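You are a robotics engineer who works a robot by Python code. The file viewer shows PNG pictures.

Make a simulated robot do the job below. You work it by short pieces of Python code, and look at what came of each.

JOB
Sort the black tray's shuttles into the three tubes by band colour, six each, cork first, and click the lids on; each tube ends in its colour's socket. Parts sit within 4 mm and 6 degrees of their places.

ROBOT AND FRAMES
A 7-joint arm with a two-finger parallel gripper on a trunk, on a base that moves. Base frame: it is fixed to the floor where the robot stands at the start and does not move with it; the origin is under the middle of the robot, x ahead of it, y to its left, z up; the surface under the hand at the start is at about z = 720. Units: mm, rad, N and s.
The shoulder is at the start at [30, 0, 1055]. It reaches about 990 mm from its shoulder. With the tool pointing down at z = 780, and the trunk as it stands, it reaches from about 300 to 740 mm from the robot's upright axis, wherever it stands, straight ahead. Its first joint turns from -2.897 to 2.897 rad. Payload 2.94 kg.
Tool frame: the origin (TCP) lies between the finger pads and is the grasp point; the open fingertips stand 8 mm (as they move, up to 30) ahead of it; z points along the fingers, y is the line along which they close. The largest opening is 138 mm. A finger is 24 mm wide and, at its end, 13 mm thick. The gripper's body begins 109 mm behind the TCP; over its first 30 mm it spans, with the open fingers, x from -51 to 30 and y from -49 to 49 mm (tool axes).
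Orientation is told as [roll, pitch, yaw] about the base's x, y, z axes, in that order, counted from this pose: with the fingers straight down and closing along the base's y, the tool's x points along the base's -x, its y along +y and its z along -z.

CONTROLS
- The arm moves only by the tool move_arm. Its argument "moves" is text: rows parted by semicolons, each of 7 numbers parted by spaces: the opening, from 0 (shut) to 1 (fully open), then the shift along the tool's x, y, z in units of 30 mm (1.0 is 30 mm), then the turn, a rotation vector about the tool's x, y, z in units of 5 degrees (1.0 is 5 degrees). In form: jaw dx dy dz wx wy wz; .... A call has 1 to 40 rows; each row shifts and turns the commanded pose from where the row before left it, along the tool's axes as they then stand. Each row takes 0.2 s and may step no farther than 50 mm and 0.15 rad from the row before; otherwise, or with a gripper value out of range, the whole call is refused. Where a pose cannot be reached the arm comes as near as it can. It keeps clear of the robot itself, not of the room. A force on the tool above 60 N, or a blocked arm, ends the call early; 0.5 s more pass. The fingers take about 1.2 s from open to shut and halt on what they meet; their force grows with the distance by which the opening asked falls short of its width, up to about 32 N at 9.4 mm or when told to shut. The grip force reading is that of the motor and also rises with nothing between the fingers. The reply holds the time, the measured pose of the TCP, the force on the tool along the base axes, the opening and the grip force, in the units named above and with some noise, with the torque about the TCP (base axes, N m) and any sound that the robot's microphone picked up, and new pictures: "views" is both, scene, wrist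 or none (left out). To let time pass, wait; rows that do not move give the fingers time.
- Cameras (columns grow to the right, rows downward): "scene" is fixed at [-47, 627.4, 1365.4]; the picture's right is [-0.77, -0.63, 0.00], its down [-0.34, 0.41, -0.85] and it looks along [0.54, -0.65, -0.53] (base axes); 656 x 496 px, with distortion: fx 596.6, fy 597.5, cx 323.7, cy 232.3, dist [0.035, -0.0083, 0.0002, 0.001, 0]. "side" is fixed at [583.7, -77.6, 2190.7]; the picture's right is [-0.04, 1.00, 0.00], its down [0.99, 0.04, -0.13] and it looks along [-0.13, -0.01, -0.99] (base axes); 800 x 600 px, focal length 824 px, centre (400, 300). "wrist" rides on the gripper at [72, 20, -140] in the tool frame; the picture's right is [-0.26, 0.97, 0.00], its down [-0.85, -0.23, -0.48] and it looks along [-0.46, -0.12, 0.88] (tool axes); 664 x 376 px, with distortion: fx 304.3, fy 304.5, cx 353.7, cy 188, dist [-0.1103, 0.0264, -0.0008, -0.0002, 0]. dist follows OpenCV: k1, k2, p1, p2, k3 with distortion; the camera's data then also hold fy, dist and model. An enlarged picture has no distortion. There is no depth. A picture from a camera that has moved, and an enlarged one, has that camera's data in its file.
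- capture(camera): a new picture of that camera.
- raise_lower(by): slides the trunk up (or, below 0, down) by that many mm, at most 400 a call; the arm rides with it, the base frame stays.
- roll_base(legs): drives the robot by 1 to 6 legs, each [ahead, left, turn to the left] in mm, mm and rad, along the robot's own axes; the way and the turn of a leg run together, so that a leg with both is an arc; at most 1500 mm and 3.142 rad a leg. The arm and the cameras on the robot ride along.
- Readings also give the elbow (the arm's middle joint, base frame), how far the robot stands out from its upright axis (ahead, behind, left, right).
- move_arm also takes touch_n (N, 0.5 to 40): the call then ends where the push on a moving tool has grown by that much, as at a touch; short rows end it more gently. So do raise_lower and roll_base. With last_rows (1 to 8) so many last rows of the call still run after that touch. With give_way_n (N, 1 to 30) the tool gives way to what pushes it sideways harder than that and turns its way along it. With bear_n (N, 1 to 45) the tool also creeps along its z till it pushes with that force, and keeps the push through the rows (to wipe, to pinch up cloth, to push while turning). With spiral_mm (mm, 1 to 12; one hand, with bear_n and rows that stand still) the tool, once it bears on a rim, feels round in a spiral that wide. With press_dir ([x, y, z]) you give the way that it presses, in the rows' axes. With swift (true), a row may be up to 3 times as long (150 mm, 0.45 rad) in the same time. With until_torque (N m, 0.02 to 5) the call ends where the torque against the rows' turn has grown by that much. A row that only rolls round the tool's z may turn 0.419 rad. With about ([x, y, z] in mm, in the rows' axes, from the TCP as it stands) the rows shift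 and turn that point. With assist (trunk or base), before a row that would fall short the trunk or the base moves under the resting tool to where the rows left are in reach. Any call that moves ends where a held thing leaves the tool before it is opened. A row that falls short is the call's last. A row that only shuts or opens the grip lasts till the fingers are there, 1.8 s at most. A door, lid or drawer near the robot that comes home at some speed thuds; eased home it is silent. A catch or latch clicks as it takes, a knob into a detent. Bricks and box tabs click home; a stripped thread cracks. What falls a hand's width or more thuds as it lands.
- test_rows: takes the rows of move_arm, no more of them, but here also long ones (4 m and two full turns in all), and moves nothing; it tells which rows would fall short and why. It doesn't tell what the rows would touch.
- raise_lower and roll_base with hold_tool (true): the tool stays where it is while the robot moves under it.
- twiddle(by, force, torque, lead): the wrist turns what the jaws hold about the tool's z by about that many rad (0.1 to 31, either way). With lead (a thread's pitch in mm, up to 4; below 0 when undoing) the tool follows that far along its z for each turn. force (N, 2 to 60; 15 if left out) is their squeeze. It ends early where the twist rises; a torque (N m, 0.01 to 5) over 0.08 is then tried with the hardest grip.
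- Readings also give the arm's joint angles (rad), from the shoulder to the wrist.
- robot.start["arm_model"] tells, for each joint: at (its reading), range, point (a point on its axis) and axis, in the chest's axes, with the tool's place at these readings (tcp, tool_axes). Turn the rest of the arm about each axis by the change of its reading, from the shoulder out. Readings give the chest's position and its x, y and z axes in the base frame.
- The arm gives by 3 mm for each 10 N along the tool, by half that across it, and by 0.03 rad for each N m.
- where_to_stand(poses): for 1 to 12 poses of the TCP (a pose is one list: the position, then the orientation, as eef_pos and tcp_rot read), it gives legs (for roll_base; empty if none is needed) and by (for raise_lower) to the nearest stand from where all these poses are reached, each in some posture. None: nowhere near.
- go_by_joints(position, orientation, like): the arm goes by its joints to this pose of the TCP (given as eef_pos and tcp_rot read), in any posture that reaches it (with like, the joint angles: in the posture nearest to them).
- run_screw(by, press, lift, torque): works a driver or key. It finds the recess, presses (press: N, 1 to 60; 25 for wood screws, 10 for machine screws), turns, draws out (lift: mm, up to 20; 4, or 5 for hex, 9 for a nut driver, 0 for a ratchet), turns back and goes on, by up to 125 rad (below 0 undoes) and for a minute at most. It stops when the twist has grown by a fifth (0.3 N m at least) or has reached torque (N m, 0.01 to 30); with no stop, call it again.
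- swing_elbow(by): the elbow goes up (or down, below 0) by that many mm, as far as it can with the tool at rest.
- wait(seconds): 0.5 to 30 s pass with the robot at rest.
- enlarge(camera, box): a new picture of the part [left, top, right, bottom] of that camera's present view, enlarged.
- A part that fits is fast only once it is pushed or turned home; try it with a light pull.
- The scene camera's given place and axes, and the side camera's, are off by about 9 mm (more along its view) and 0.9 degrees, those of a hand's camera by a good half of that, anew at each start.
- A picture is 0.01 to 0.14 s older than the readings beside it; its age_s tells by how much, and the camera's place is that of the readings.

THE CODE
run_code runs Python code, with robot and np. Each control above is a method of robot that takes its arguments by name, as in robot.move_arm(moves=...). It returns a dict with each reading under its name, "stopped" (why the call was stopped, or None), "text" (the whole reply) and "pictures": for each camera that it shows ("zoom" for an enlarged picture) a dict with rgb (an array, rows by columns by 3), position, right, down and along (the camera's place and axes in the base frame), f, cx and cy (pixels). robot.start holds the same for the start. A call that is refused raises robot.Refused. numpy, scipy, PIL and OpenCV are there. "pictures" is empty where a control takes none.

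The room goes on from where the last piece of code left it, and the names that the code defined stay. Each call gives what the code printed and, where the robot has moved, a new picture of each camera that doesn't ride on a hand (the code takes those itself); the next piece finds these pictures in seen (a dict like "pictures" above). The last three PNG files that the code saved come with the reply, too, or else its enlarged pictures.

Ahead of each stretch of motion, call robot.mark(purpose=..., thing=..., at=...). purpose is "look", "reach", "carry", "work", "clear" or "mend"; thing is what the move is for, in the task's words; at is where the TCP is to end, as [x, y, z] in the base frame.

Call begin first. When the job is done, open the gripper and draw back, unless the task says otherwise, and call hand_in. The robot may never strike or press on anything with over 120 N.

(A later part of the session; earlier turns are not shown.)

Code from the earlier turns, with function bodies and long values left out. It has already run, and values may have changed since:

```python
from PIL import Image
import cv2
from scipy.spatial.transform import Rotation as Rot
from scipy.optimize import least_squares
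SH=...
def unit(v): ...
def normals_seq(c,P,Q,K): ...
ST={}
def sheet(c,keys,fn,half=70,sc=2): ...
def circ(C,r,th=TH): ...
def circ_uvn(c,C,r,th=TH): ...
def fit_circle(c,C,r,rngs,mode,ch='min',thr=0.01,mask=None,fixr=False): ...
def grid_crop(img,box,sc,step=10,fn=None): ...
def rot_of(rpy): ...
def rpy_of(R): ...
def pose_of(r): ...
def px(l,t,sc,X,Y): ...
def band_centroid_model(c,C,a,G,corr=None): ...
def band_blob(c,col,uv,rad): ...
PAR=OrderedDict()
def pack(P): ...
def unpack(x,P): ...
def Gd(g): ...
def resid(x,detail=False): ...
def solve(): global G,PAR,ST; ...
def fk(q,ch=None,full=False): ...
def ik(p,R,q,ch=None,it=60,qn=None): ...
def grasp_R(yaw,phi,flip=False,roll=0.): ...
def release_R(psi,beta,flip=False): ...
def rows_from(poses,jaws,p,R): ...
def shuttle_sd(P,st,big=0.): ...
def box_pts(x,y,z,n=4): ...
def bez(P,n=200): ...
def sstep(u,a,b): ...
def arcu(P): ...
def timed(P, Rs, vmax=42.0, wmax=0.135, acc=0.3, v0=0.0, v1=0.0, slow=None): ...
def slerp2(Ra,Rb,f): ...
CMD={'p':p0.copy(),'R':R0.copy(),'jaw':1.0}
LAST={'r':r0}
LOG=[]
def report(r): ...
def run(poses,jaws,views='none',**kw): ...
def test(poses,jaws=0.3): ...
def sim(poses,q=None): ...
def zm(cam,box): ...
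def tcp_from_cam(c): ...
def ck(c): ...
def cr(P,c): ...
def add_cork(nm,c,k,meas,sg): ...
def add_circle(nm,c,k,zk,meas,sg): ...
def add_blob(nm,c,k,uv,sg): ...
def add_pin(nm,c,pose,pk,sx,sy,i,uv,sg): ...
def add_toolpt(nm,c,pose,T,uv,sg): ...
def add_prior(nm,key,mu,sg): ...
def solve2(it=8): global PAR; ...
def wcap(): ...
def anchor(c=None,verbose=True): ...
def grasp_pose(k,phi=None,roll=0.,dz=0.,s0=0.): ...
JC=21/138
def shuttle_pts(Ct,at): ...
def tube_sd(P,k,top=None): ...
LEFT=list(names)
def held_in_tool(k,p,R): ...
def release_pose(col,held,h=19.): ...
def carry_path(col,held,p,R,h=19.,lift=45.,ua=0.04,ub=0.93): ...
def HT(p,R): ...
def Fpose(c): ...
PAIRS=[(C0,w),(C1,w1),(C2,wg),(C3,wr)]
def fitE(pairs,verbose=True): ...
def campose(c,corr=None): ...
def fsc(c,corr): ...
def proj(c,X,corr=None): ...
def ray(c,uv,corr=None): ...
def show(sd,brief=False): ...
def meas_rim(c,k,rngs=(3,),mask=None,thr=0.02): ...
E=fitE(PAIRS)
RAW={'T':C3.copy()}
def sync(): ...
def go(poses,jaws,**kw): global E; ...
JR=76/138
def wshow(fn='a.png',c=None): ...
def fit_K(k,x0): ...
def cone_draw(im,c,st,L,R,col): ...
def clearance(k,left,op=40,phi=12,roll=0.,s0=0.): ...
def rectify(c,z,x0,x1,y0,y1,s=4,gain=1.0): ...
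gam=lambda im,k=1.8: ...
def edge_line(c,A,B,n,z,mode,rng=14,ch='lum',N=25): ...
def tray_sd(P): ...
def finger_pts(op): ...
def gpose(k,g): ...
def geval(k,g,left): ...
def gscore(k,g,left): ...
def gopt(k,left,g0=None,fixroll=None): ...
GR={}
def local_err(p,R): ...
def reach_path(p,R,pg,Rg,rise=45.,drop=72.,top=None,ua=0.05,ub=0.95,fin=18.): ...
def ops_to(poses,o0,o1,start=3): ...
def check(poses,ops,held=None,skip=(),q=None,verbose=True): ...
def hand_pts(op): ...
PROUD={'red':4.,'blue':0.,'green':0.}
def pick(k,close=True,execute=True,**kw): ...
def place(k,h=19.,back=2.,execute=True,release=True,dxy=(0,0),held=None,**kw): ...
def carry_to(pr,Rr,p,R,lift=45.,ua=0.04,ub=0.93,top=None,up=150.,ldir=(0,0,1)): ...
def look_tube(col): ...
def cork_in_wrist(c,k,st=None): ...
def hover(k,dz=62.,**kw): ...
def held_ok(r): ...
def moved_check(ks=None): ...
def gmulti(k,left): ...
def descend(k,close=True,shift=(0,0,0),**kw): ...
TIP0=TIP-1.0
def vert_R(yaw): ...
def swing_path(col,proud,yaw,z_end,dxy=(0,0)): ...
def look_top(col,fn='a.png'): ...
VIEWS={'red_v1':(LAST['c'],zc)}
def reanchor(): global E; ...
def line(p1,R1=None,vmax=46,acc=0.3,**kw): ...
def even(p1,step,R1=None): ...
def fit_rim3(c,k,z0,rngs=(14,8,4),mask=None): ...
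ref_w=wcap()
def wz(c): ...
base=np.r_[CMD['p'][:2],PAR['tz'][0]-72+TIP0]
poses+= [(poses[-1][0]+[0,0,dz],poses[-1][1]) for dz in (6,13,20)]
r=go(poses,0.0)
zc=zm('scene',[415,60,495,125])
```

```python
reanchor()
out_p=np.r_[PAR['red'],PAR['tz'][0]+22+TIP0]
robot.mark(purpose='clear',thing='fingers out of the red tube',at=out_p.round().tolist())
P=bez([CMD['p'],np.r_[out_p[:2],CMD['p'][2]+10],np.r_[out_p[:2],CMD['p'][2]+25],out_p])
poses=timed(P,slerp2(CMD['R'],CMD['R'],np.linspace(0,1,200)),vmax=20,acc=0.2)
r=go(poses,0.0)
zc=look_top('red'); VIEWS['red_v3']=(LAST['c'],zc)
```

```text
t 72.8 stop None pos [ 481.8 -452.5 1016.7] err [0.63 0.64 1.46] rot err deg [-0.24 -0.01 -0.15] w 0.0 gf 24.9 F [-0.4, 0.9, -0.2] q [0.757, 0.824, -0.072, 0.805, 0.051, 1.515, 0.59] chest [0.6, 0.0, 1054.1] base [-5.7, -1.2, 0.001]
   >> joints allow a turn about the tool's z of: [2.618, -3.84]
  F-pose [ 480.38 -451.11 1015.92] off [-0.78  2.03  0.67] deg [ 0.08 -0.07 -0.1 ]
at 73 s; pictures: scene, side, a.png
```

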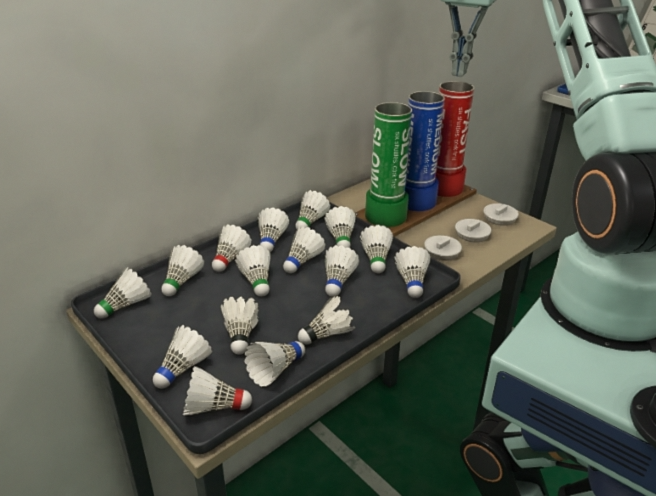

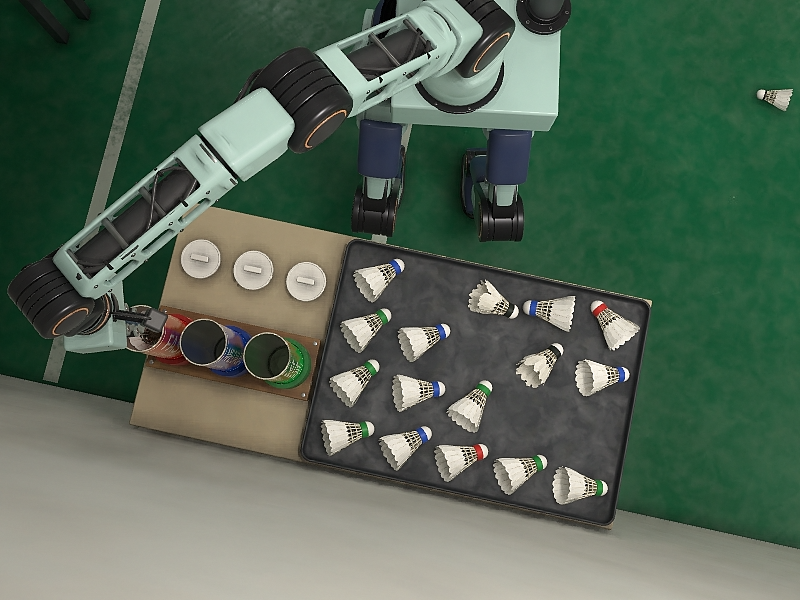

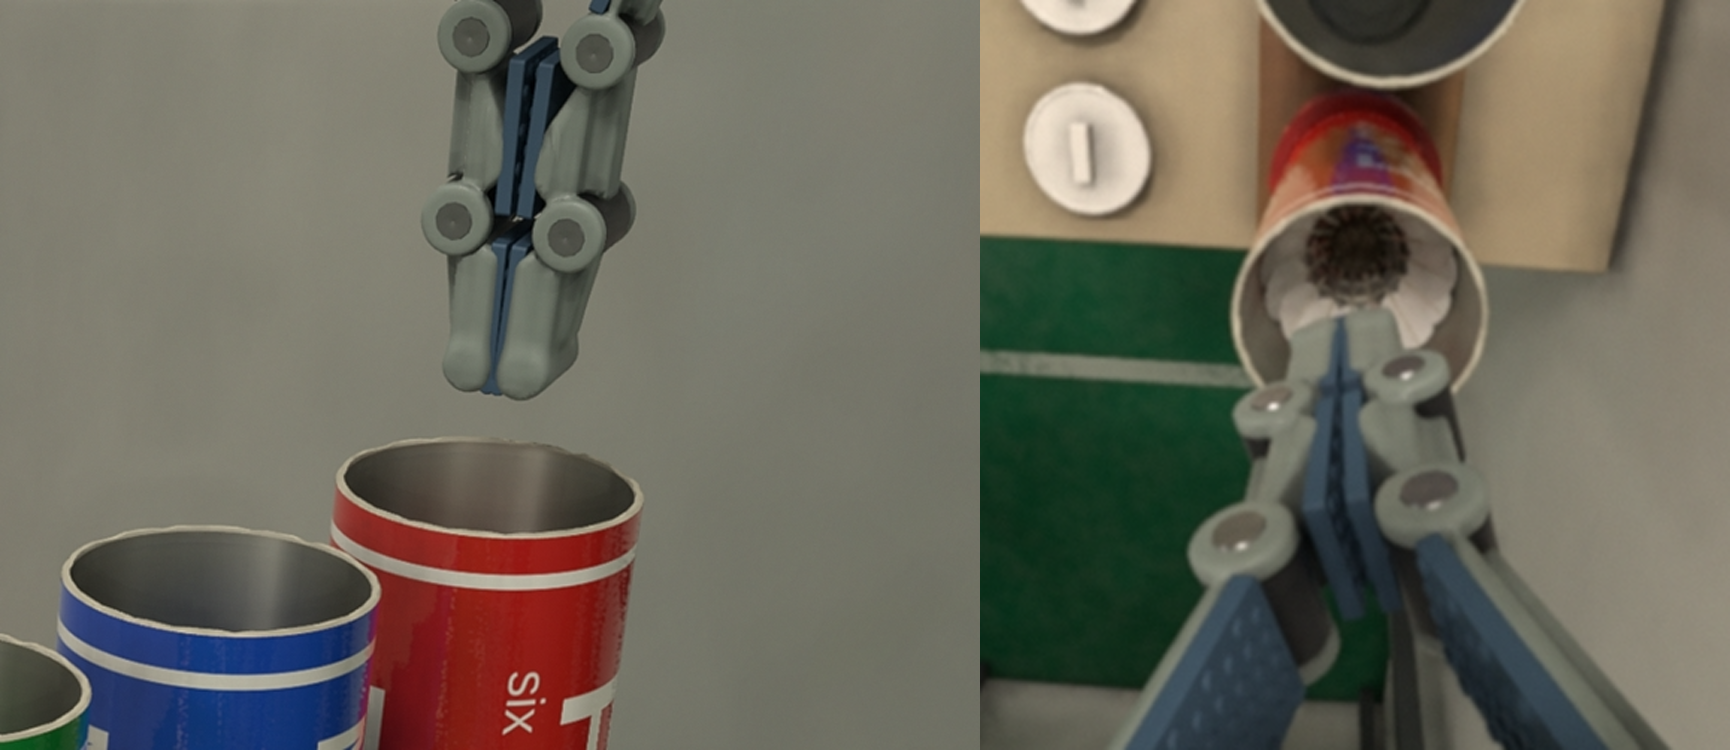

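```python
PROUD['red']=0.
PAIRS_OLD=list(PAIRS)
# the command chain was re-anchored: carry the old pairs over, as residuals
def hover(k,dz=62.,execute=True,start=4,**kw):
    g=GR[k]; pg,Rg=gpose(k,g); le=local_err(pg,Rg); print(k,'target',pg,'local err',le)
    poses=reach_path(CMD['p'],CMD['R'],pg-le+[0,0,dz],Rg,drop=14.,fin=46,**kw); ops=ops_to(poses,CMD['jaw']*138,g[5],start=start)
    res,Q,out=check(poses,ops); t=test(poses); print(t)
    if not execute: return poses,out,Q
    assert t=='every row is in reach'
    robot.mark(purpose='reach',thing=SH[k][0]+' shuttle',at=pg.round().tolist())
    r=go(poses,[o/138 for o in ops]); x,n,e=cork_in_wrist(LAST['c'],k)
    print('  cork seen',x[:2]-ST[k][:2],np.degrees(x[2]-ST[k][2]).round(1),n,round(e,2),'hand off',LAST['F'][:3,3]-pg-[0,0,dz]); return r
# anchor on the encoder reading, which tracked the command chain to about 0.5 mm
def enc_offsets():
    out=[]
    for lg in LOG[-3:]: out.append(lg['eef_pos'])
    return out
print(CMD['p'],LAST['F'][:3,3],LAST['r']['eef_pos'])
poses,out,Q=hover('B2',execute=False,rise=8,top=CMD['p'][2]+12); print(np.array(out['tube']).round()); print(Q[::4])
```

```text
[ 481.01 -452.87 1015.33] [ 480.38 -451.11 1015.92] [481.8, -452.5, 1016.7]
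B2 target [390.19 161.34 758.58] local err [-0.  0. -0.]
n 27 {'tube': (16.6, 7), 'wall': (107.4, 0), 'sh': (35.3, 26), 'floor': (64.6, 26), 'held_sh': (99.0, 0), 'tray': (54.8, 26)} ikerr 0.0 min j6 0.75 end [-0.53  0.49  0.    2.05 -0.24  0.75 -0.7 ]
every row is in reach
[ 22.  25.  26.  25.  23.  20.  18.  17.  31.  45.  55.  68.  84. 102. 121. 143. 166. 187. 210. 236. 265. 297. 326. 338. 344. 345. 345.]
[[ 0.78  0.81 -0.02  0.83  0.01  1.51  0.61  0.  ]
 [ 0.65  0.5   0.02  1.35 -0.03  1.31  0.5   0.  ]
 [ 0.45  0.32  0.02  1.65 -0.07  1.23  0.17  0.  ]
 [ 0.24  0.23  0.02  1.82 -0.12  1.18 -0.13  0.  ]
 [-0.01  0.18  0.02  1.94 -0.16  1.12 -0.41  0.  ]
 [-0.29  0.22  0.02  2.01 -0.19  1.04 -0.64  0.  ]
 [-0.52  0.45  0.01  2.04 -0.23  0.81 -0.71  0.  ]]
at 73 s; pictures: scene, side
```

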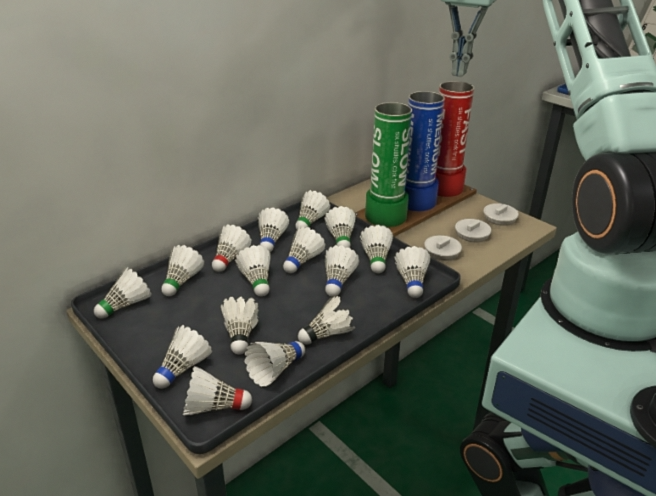

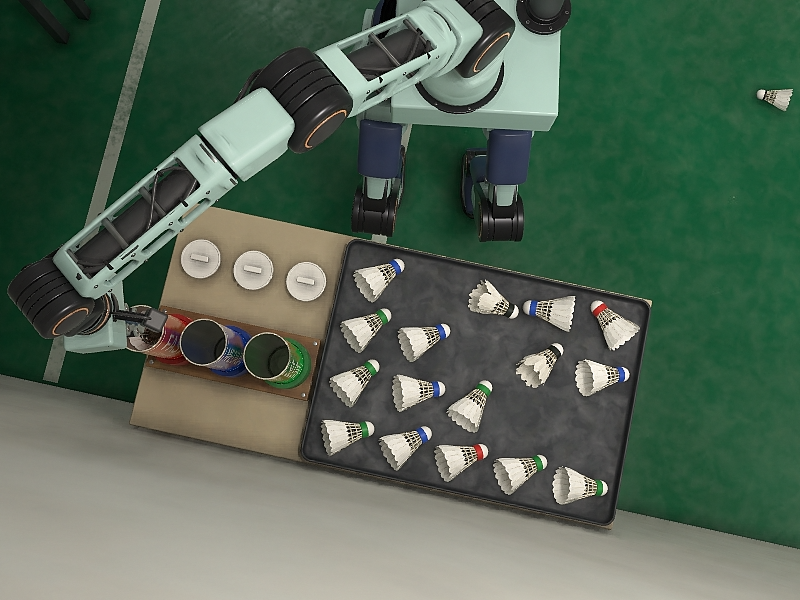

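```python
print(len(PAIRS))
ep1=[pc for pc in PAIRS if True][:15]
print([np.round(Fpose(c)[:3,3]).tolist() for _,c in PAIRS])
n1=max(i for i,(C,c) in enumerate(PAIRS) if abs(Fpose(c)[2,3]-1001.2)<0.5)+1
E1=fitE(PAIRS[:n1],True)
RES=[(Fpose(c),Fpose(c)[:3,3]-(E1@C)[:3,3]) for C,c in PAIRS[:n1]]
EPR={'E':np.eye(4)}
def wmean(items,p,R,W=0.35):
    e=np.zeros(3)
    for F,res in items:
        d2=np.sum((F[:3,3]-p)**2)/170**2+(Rot.from_matrix(F[:3,:3]@R.T).magnitude()/0.7)**2
        wt=np.exp(-d2); W+=wt; e+=wt*res
    return e/W
def cur_res(): return [(Fpose(c),Fpose(c)[:3,3]-(E@C)[:3,3]) for C,c in PAIRS]
def local_err(p,R): return wmean(RES+cur_res(),p,R)
def fitE(pairs,verbose=False):
    pairs=PAIRS; Fs=[Fpose(c) for _,c in pairs]; ctr=EPR['ctr']; loc=[wmean(RES,F[:3,3],F[:3,:3]) for F in Fs]
    def E_of(x): R=Rot.from_rotvec(x[3:]).as_matrix(); return HT(ctr+x[:3]-R@ctr,R)
    def f(x):
        L=[x[:3]/1.5,x[3:]/0.003]
        for (C,_),F,l in zip(pairs,Fs,loc):
            A=E_of(x)@C; L.append(np.r_[(F[:3,3]-A[:3,3]-l)/0.9,Rot.from_matrix(F[:3,:3]@A[:3,:3].T).as_rotvec()/0.003])
        return np.concatenate(L)
    return E_of(least_squares(f,np.zeros(6),x_scale=[1,1,1,.002,.002,.002]).x)
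def reanchor(T=None):
    global E,PAIRS
    RES.extend(cur_res()); PAIRS=[]
    if T is None:
        T=LAST['F'].copy(); T[:3,3]-=wmean(RES,T[:3,3],T[:3,:3])
    E=np.eye(4); RAW['T']=T.copy(); EPR['ctr']=T[:3,3].copy(); sync()
PAIRS=[]; T=HT(0.5*(CMD['p']+LAST['F'][:3,3]),CMD['R']); reanchor(T)
r=hover('B2',rise=14,top=CMD['p'][2]+20); wshow()
```

```text
16
[[415.0, -115.0, 1088.0], [596.0, 298.0, 842.0], [594.0, 302.0, 760.0], [472.0, -434.0, 997.0], [475.0, -436.0, 996.0], [476.0, 108.0, 758.0], [476.0, -433.0, 997.0], [570.0, 197.0, 824.0], [569.0, 195.0, 761.0], [475.0, -432.0, 997.0], [351.0, 14.0, 821.0], [352.0, 12.0, 760.0], [476.0, -435.0, 998.0], [482.0, -454.0, 1001.0], [481.0, -453.0, 954.0], [480.0, -451.0, 1016.0]]
E [-0.96 -0.43 -0.23] [-0.06  0.06 -0.04]
[[-0.86  1.   -0.97  0.02 -0.02  0.01]
 [-0.73 -0.09 -1.43 -0.02 -0.01 -0.08]
 [-0.58 -0.69 -0.07  0.06 -0.05  0.33]
 [-0.29 -1.6   0.32  0.06  0.26  0.05]
 [-1.23 -0.83  1.36  0.13  0.07  0.24]
 [ 0.71 -0.5  -0.5  -0.15 -0.23  0.2 ]
 [-0.1   1.22 -0.23  0.    0.02 -0.1 ]
 [ 0.95  1.08  0.18  0.12  0.15 -0.17]
 [ 0.16  0.1   0.41  0.11  0.08 -0.13]
 [ 0.38  0.65  0.17  0.22  0.13  0.06]
 [-0.24  0.91 -0.12  0.27 -0.04 -0.12]
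 [ 0.48  0.08  0.01  0.25 -0.17 -0.07]
 [ 0.26 -0.23  0.63  0.06 -0.    0.04]
 [ 1.08 -1.11  0.24  0.11 -0.   -0.14]]
B2 target [390.19 161.34 758.58] local err [-0.  0. -0.]
n 27 {'tube': (23.0, 7), 'wall': (107.7, 0), 'sh': (35.3, 26), 'floor': (64.6, 26), 'held_sh': (99.0, 0), 'tray': (54.8, 26)} ikerr 0.0 min j6 0.75 end [-0.53  0.49  0.    2.05 -0.24  0.75 -0.7 ]
every row is in reach
t 78.7 stop None pos [391.1 161.7 819.5] err [ 0.91  0.36 -1.08] rot err deg [-0.46 -0.16 -0.38] w 39.9 gf 0.0 F [-0.7, 0.7, -0.3] q [-0.091, 0.564, 0.536, 2.035, -0.599, 0.855, -0.386] chest [0.5, 0.0, 1054.2] base [-5.7, -1.2, 0.001]
   >> joints allow a turn about the tool's z of: [4.887, -2.967]
  F-pose [389.27 161.57 819.1 ] off [-0.91  0.22 -1.48] deg [-0.46 -0.08 -0.38]
  cork seen [-1.83  0.33] 0.6 33 0.22 hand off [-0.91  0.22 -1.48]
at 79 s; pictures: scene, side, a.png
```

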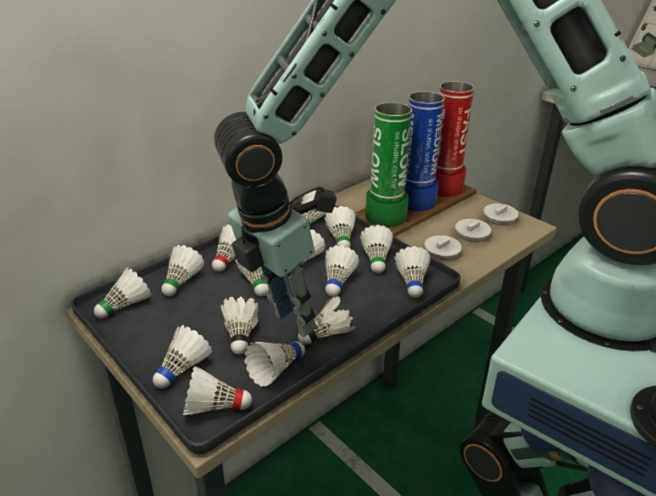

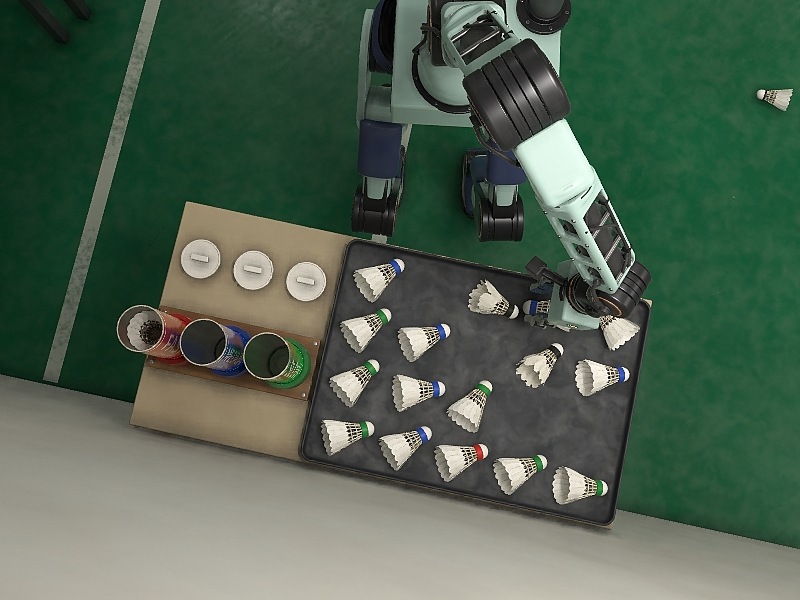

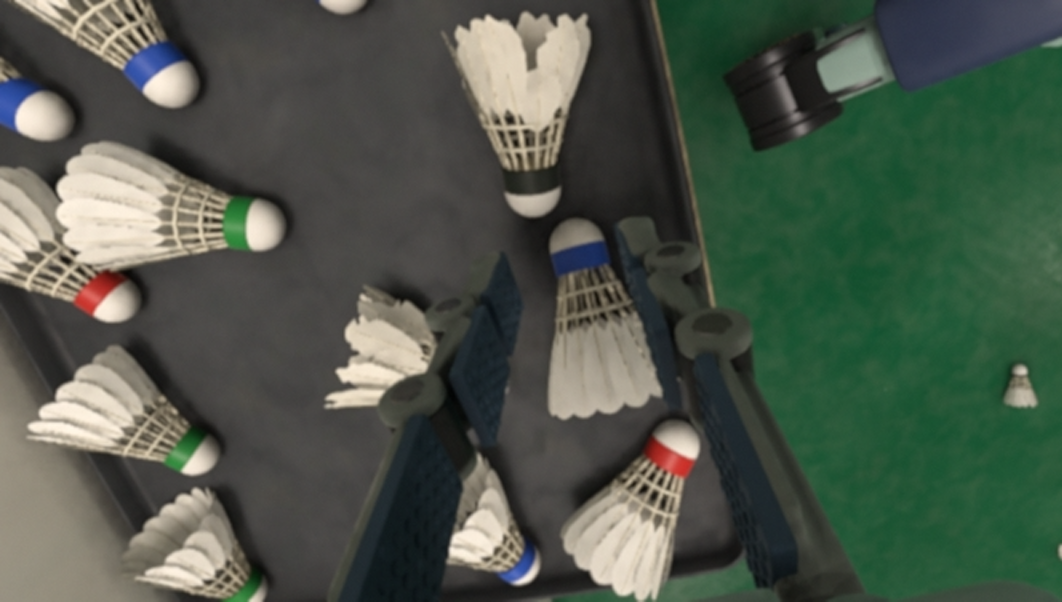

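```python
hv_B2=LAST['c']
x,n,e=cork_in_wrist(LAST['c'],'B2'); ST_map={k:v.copy() for k,v in ST.items()}; ST['B2'][:2]=x[:2]
r=descend('B2'); wshow('b.png'); moved_check(['K1','R2'])
poses,out=place('B2',h=19,execute=False); Q=sim(poses); print(np.array(out['tube']).round(),np.array(out['held_sh']).round()[:8]); print(Q[::3])
```

```text
n 6 {'tube': (345.6, 2), 'wall': (298.7, 0), 'sh': (6.1, 4), 'floor': (2.5, 5), 'held_sh': (99.0, 0), 'tray': (16.0, 5)} ikerr 0.0 min j6 0.61 end [-0.54  0.64 -0.    2.05 -0.29  0.61 -0.64]
t 80.6 stop None pos [390.7 161.3 758.3] err [ 1.9  -0.21 -0.15] rot err deg [-0.17  0.25  0.1 ] w 26.0 gf 12.3 F [-0.8, -0.5, 0.6] q [-0.154, 0.693, 0.452, 2.04, -0.698, 0.735, -0.304] chest [0.6, 0.0, 1054.2] base [-5.7, -1.2, 0.001]
   >> mean force: [0.35, -0.24, -0.13]
   >> joints allow a turn about the tool's z of: [4.887, -3.142]
  F-pose [388.75 161.42 758.21] off [-0.05 -0.1  -0.24] deg [-0.15  0.38  0.07]
  to target [ 0.39 -0.26 -0.37]
changed or hidden: {'R2': (0.82, 0, 0)}
B2 held (array([-0.18,  0.  , 18.32]), array([ 0.9 , -0.  ,  0.44])) target [ 491.61 -340.23  994.37] local err [-0.16 -0.15  0.4 ]
n 27 {'tube': (4.0, 26), 'wall': (132.9, 26), 'sh': (5.1, 0), 'floor': (5.2, 0), 'held_sh': (11.0, 0), 'tray': (22.8, 0)} ikerr 0.0 min j6 0.63 end [ 0.24  0.41 -0.01  2.09 -1.69  0.9   2.42]
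every row is in reach
[346. 346. 346. 344. 344. 337. 315. 293. 271. 250. 229. 210. 191. 173. 155. 138. 123. 106.  89.  74.  57.  52.  50.  41.  25.  10.   4.] [11. 14. 26. 53. 99. 99. 99. 99.]
[[-0.48  0.62  0.06  2.05 -0.34  0.63 -0.59  0.  ]
 [-0.52  0.41  0.01  2.06 -0.25  0.8  -0.67  0.  ]
 [-0.48  0.12 -0.02  2.18 -0.38  0.83 -0.31  0.  ]
 [-0.41 -0.05 -0.02  2.27 -0.59  0.79  0.12  0.  ]
 [-0.33 -0.12 -0.    2.35 -0.86  0.77  0.62  0.  ]
 [-0.24 -0.11  0.    2.38 -1.13  0.8   1.16  0.01]
 [-0.14 -0.02 -0.02  2.35 -1.35  0.87  1.66  0.  ]
 [ 0.02  0.14 -0.02  2.24 -1.49  0.93  2.07  0.  ]
 [ 0.22  0.35 -0.02  2.09 -1.63  0.91  2.35  0.  ]]
at 81 s; pictures: scene, side, b.png
```

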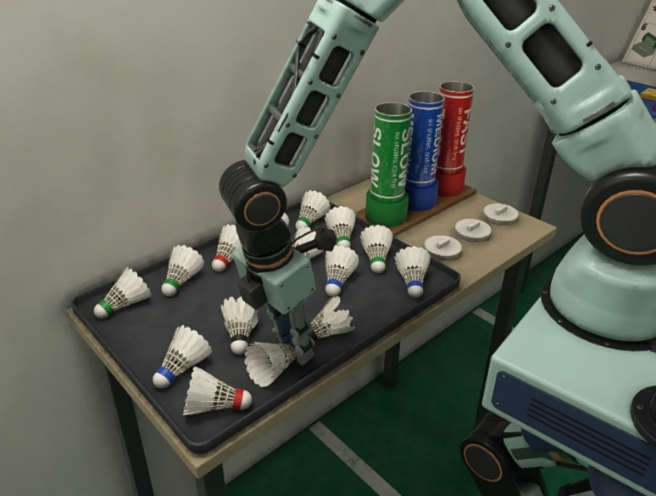

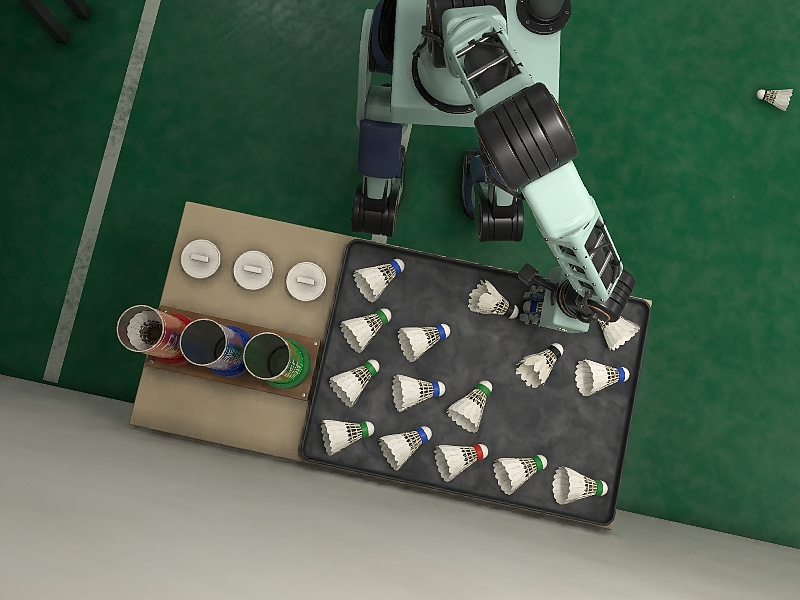

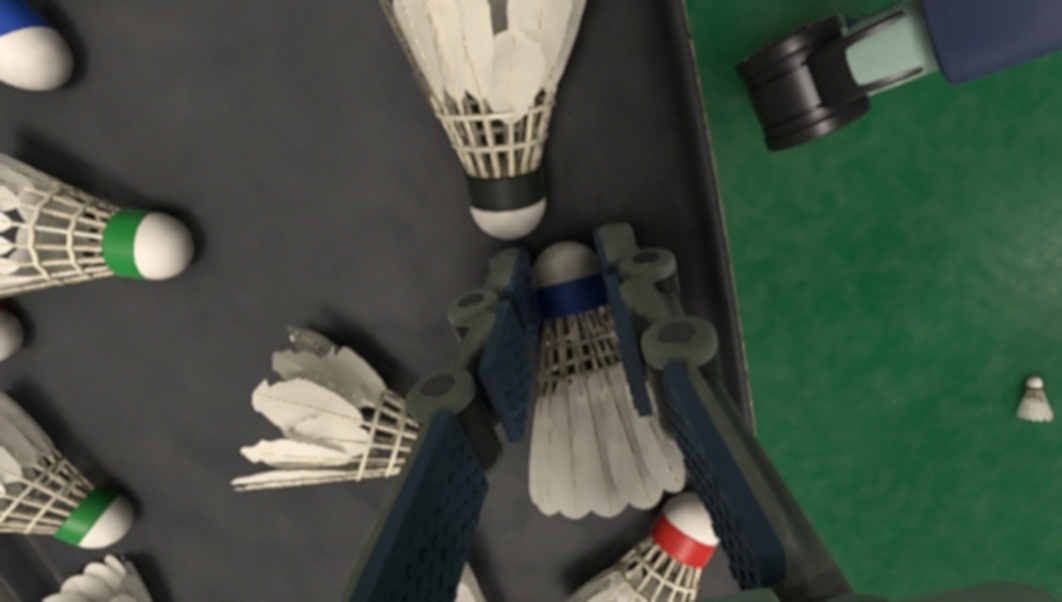

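```python
r=place('B2',h=19.5); zs=look_tube('blue'); moved_check()
```

```text
B2 held (array([-0.18,  0.  , 18.32]), array([ 0.9 , -0.  ,  0.44])) target [ 491.61 -340.23  994.87] local err [-0.16 -0.15  0.4 ]
n 27 {'tube': (4.5, 26), 'wall': (132.9, 26), 'sh': (5.1, 0), 'floor': (5.2, 0), 'held_sh': (11.0, 0), 'tray': (22.8, 0)} ikerr 0.0 min j6 0.63 end [ 0.24  0.4  -0.01  2.09 -1.68  0.9   2.41]
every row is in reach
t 84.7 stop stopped in row 14: the arm was blocked (arm near the robot's body); the commanded pose is now the measured one pos [ 424.1   -0.2 1007.4] err [-67.67 339.88  12.94] rot err deg [-3.16 58.63 74.28] w 26.0 gf 12.8 F [-0.3, -1.3, 0.4] q [-0.637, -0.119, -0.281, 2.323, -0.803, 0.789, 0.482] chest [-0.5, -0.2, 1055.5] base [-5.7, -1.2, 0.001]
   >> joints allow a turn about the tool's z of: [0.175, -3.491]
   >> stops so far: 1
   >> stopped in row 14: the arm was blocked (arm near the robot's body); the commanded pose is now the measured one
  F-pose [ 422.25    0.42 1006.95] off [-69.52 340.5   12.49] deg [-3.08 58.73 74.24]
  to target [-69.36 340.64  12.08]
changed or hidden: {'K1': (0.78, 0, 0)}
at 85 s; pictures: scene, side, a.png
```

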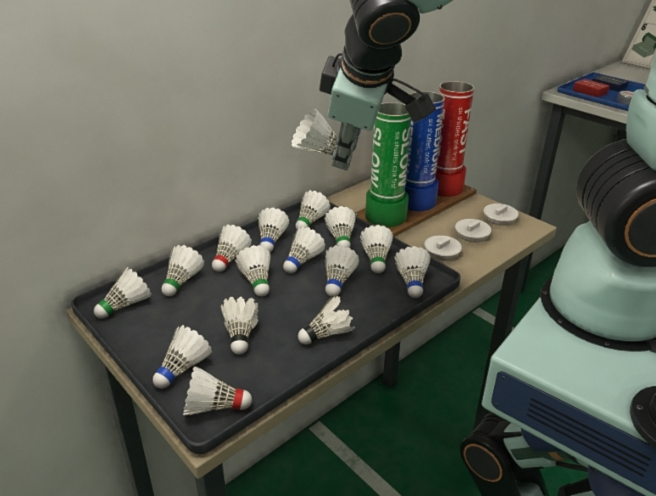

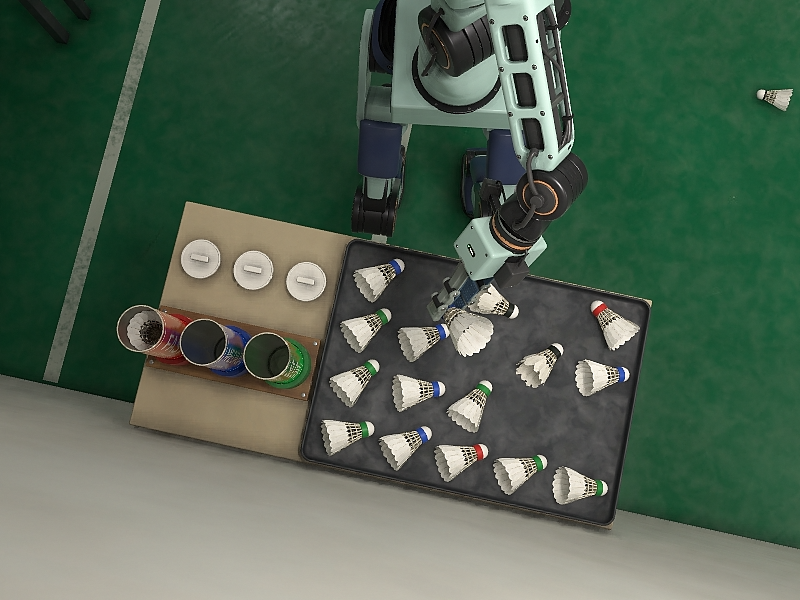

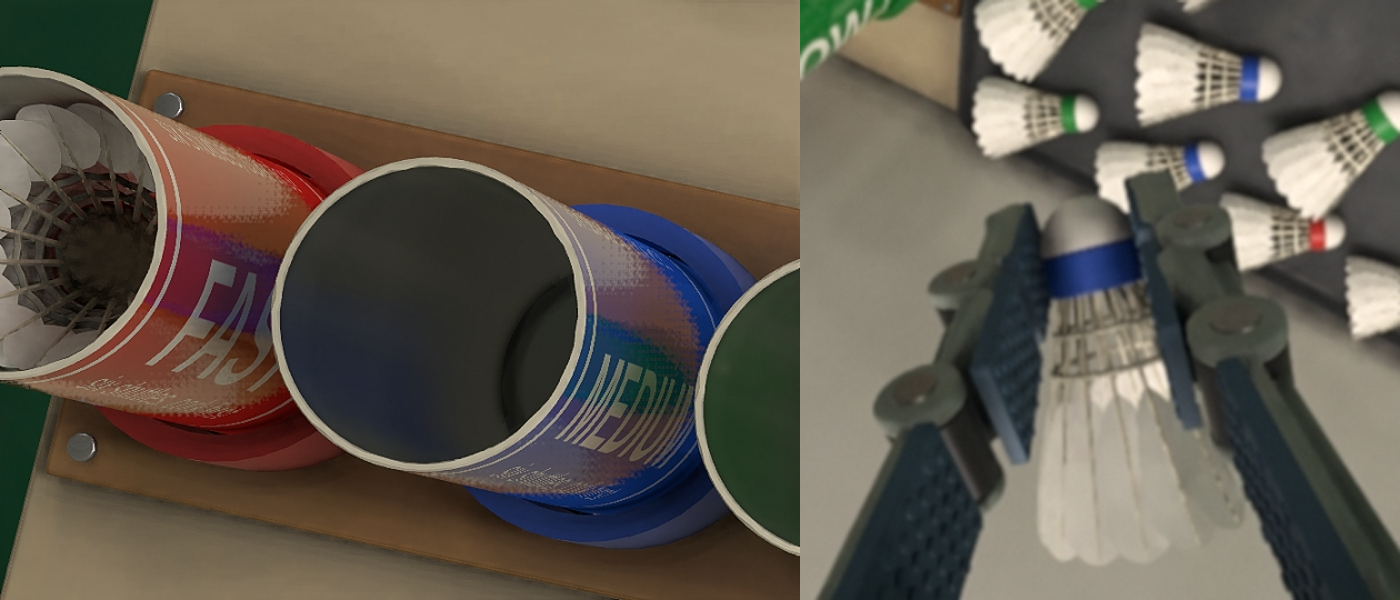

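```python
print(r['text']); LEFT.append('B2') if 'B2' not in LEFT else None
CMD['jaw']=JC
reanchor()
held=(np.array([-0.18,0,18.32]),unit([0.9,0,0.44]))
pr,Rr=release_pose('blue',held,19.5); pr=pr-unit(Rr[:,2]*[1,1,0])*2
print(fk(np.array(r['joint angles']),full=True)[2].round())
def via_path(pr,Rr,ctrl,ua=0.0,ub=0.93,**kw):
    P=bez([CMD['p']]+ctrl+[pr]); u=arcu(P); f=sstep(u,ua,ub)*0.6+0.4*np.clip((u-ua)/(ub-ua),0,1)
    return timed(P,slerp2(CMD['R'],Rr,f),vmax=40,wmax=0.12,acc=0.25)
for bow,ua in ((60,0.0),(120,0.1),(160,0.15)):
    poses=via_path(pr,Rr,[CMD['p']+[bow,-10,15],np.r_[pr[0]+bow*0.4,-200,1075],pr+[0,20,70],pr+[0,0,40]],ua=ua)
    res,Q,out=check(poses,26,held,skip=['B2']); print(test(poses)); print(Q[:,1],np.array(out['tube']).round())
sc=robot.capture(camera='scene')['pictures']['scene']; Image.fromarray(np.hstack([zm('scene',[400,0,656,200])['rgb'][:500],zm('side',[380,0,620,180])['rgb'][:500]])).save('a.png')
```

```text
time: 84.7
eef_pos: [424.1, -0.2, 1007.4]
tcp_rot: [-0.537, -0.247, 0.48]
wrist_force: [-0.3, -1.3, 0.4]
ft_torque: [0.03, 0.01, -0.02]
gripper_width: 26.0
finger_force: 12.8
joint angles: [-0.637, -0.119, -0.281, 2.323, -0.803, 0.789, 0.482]
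elbow: [26.6, -13.1, 1416.3]
joints allow a turn about the tool's z of: [0.175, -3.491]
trunk travel left (down, up): [-274.0, 179.0]
robot x, y, heading: [-5.7, -1.2, 0.001]
stands out: [453.0, 283.0, 283.0, 283.0]
chest position: [-0.5, -0.2, 1055.5]
chest axes: [[1.0, 0.0, 0.0001], [0.0, 1.0, 0.0003], [-0.0001, -0.0003, 1.0]]
stops so far: 1
stopped in row 14: the arm was blocked (arm near the robot's body); the commanded pose is now the measured one
[[  31.    0.  915.]
 [  31.    0. 1055.]
 [  20.   -8. 1162.]
 [  28.  -14. 1416.]
 [ 131.   26. 1377.]
 [ 308.   98. 1235.]
 [ 338.   73. 1177.]]
n 19 {'tube': (4.9, 18), 'wall': (127.2, 11), 'sh': (99.0, 0), 'floor': (234.8, 18), 'held_sh': (99.0, 0), 'tray': (251.7, 0)} ikerr 0.0 min j6 0.71 end [ 0.24  0.4  -0.01  2.09 -1.68  0.9   2.41]
every row is in reach
[-0.1  -0.09 -0.07 -0.06 -0.05 -0.04 -0.02 -0.    0.02  0.05  0.08  0.12  0.16  0.2   0.25  0.31  0.36  0.39  0.4 ] [206. 196. 177. 155. 134. 117. 102.  89.  79.  71.  61.  55.  55.  56.  54.  43.  24.  10.   5.]
n 20 {'tube': (4.9, 19), 'wall': (104.8, 9), 'sh': (99.0, 0), 'floor': (234.8, 19), 'held_sh': (99.0, 0), 'tray': (251.5, 0)} ikerr 0.0 min j6 0.69 end [ 0.24  0.4  -0.01  2.09 -1.68  0.9   2.41]
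every row is in reach
[-0.1  -0.07 -0.03  0.    0.02  0.03  0.04  0.05  0.07  0.09  0.11  0.13  0.16  0.19  0.22  0.26  0.31  0.36  0.39  0.4 ] [206. 199. 185. 162. 139. 120. 104.  91.  81.  73.  67.  60.  55.  55.  56.  54.  43.  24.  10.   5.]
n 21 {'tube': (4.9, 20), 'wall': (87.7, 9), 'sh': (99.0, 0), 'floor': (234.8, 20), 'held_sh': (99.0, 0), 'tray': (251.4, 0)} ikerr 0.0 min j6 0.68 end [ 0.25  0.4  -0.01  2.09 -1.68  0.9   2.41]
every row is in reach
[-0.1  -0.07 -0.02  0.03  0.06  0.07  0.08  0.09  0.1   0.11  0.13  0.15  0.17  0.19  0.22  0.24  0.28  0.32  0.36  0.39  0.4 ] [206. 201. 190. 172. 148. 129. 112.  98.  86.  77.  71.  66.  60.  56.  56.  56.  54.  42.  23.  10.   5.]
at 85 s; pictures: scene, side, a.png
```

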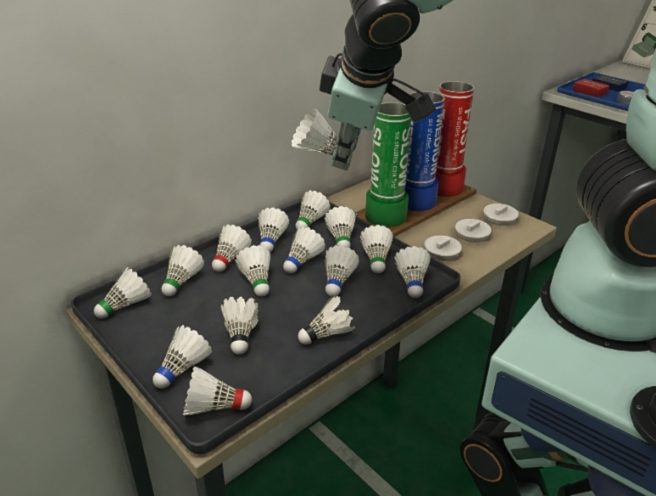

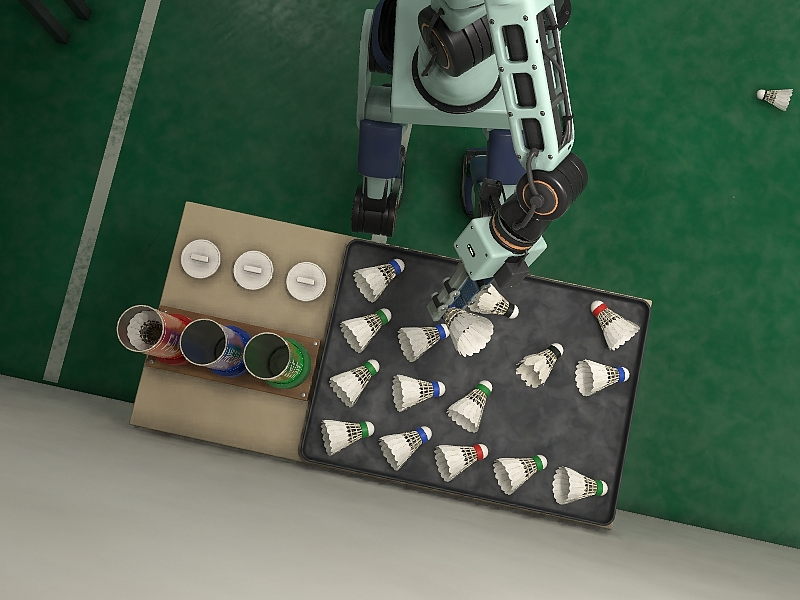

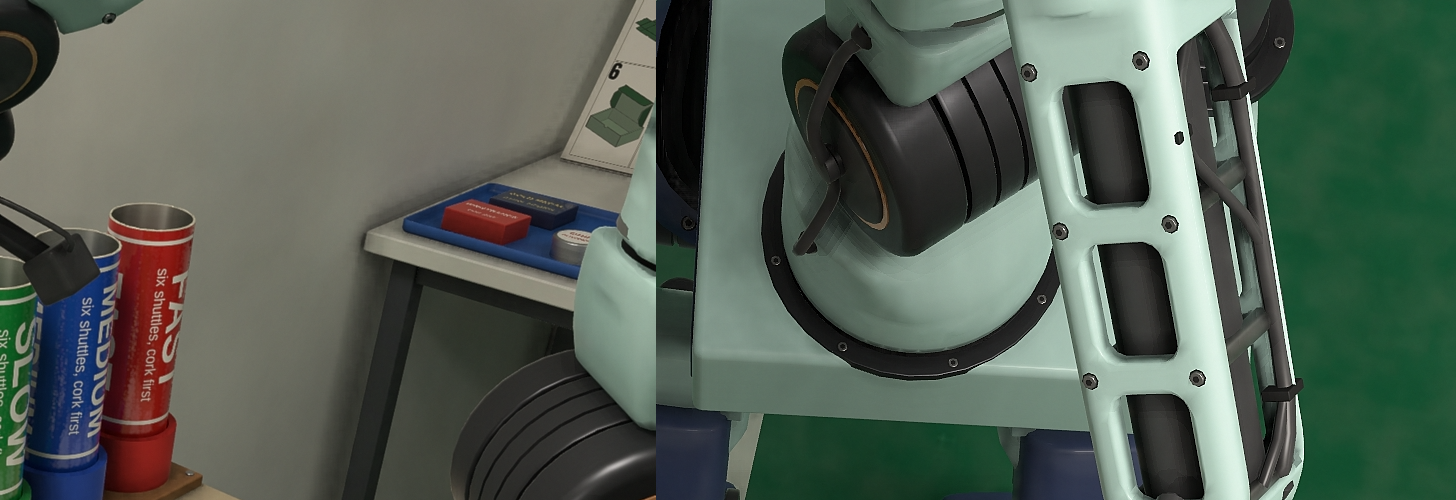

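```python
robot.mark(purpose='carry',thing='blue shuttle into the blue tube',at=pr.round().tolist())
poses=via_path(pr,Rr,[CMD['p']+[170,-5,0],np.r_[pr[0]+70,-200,1065],pr+[0,20,70],pr+[0,0,40]],ua=0.18)
res,Q,out=check(poses,26,held,skip=['B2']); print(test(poses),Q[:,1])
r=go(poses,JC)
if r['stopped'] is None:
    le=LAST['F'][:3,3]-pr; print('off',le)
    if np.linalg.norm(le[:2])<3.5: r=go([(CMD['p'],CMD['R'])],[JR])
    else:
        t=CMD['p']-le; r=go([(t,CMD['R'])]*3,[JC,JC,JR])
    LEFT.remove('B2')
zs=look_tube('blue'); moved_check()
```

```text
n 21 {'tube': (4.9, 20), 'wall': (82.3, 9), 'sh': (99.0, 0), 'floor': (234.8, 20), 'held_sh': (99.0, 0), 'tray': (251.2, 0)} ikerr 0.0 min j6 0.66 end [ 0.24  0.4  -0.01  2.09 -1.68  0.9   2.41]
every row is in reach [-0.1  -0.06 -0.01  0.05  0.09  0.1   0.11  0.11  0.12  0.13  0.15  0.16  0.18  0.2   0.23  0.25  0.28  0.32  0.36  0.39  0.4 ]
t 89.2 stop None pos [ 493.  -340.2  995.4] err [1.39 0.04 0.49] rot err deg [-0.13 -0.16  0.03] w 26.0 gf 12.5 F [-0.2, -0.2, -0.2] q [-0.4, 0.532, -0.785, 2.087, -1.513, 0.583, 2.424] chest [-0.5, 0.0, 1055.7] base [-5.7, -1.2, 0.001]
   >> joints allow a turn about the tool's z of: [2.967, -5.411]
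   >> stops so far: 1
  F-pose [ 493.35 -340.33  995.09] off [ 1.74 -0.08  0.18] deg [ 0.04 -0.13  0.22]
off [ 1.74 -0.08  0.18]
t 90.2 stop None pos [ 493.2 -340.3  995.5] err [-0.03 -0.15  0.77] rot err deg [-0.05 -0.05 -0.05] w 76.0 gf 0.2 F [-0.7, -0.2, -0.1] q [-0.4, 0.531, -0.784, 2.086, -1.511, 0.581, 2.421] chest [-0.5, 0.0, 1055.7] base [-5.7, -1.2, 0.001]
   >> mean force: [-0.13, -0.34, -0.15]
   >> joints allow a turn about the tool's z of: [2.967, -5.411]
   >> stops so far: 1
  F-pose [ 493.48 -340.43  995.14] off [ 0.25 -0.27  0.41] deg [ 0.06 -0.02  0.09]
changed or hidden: {'B1': (-0.12, 6, -6), 'G1': (0.72, 3, 5)}
at 90 s; pictures: scene, side, a.png
```

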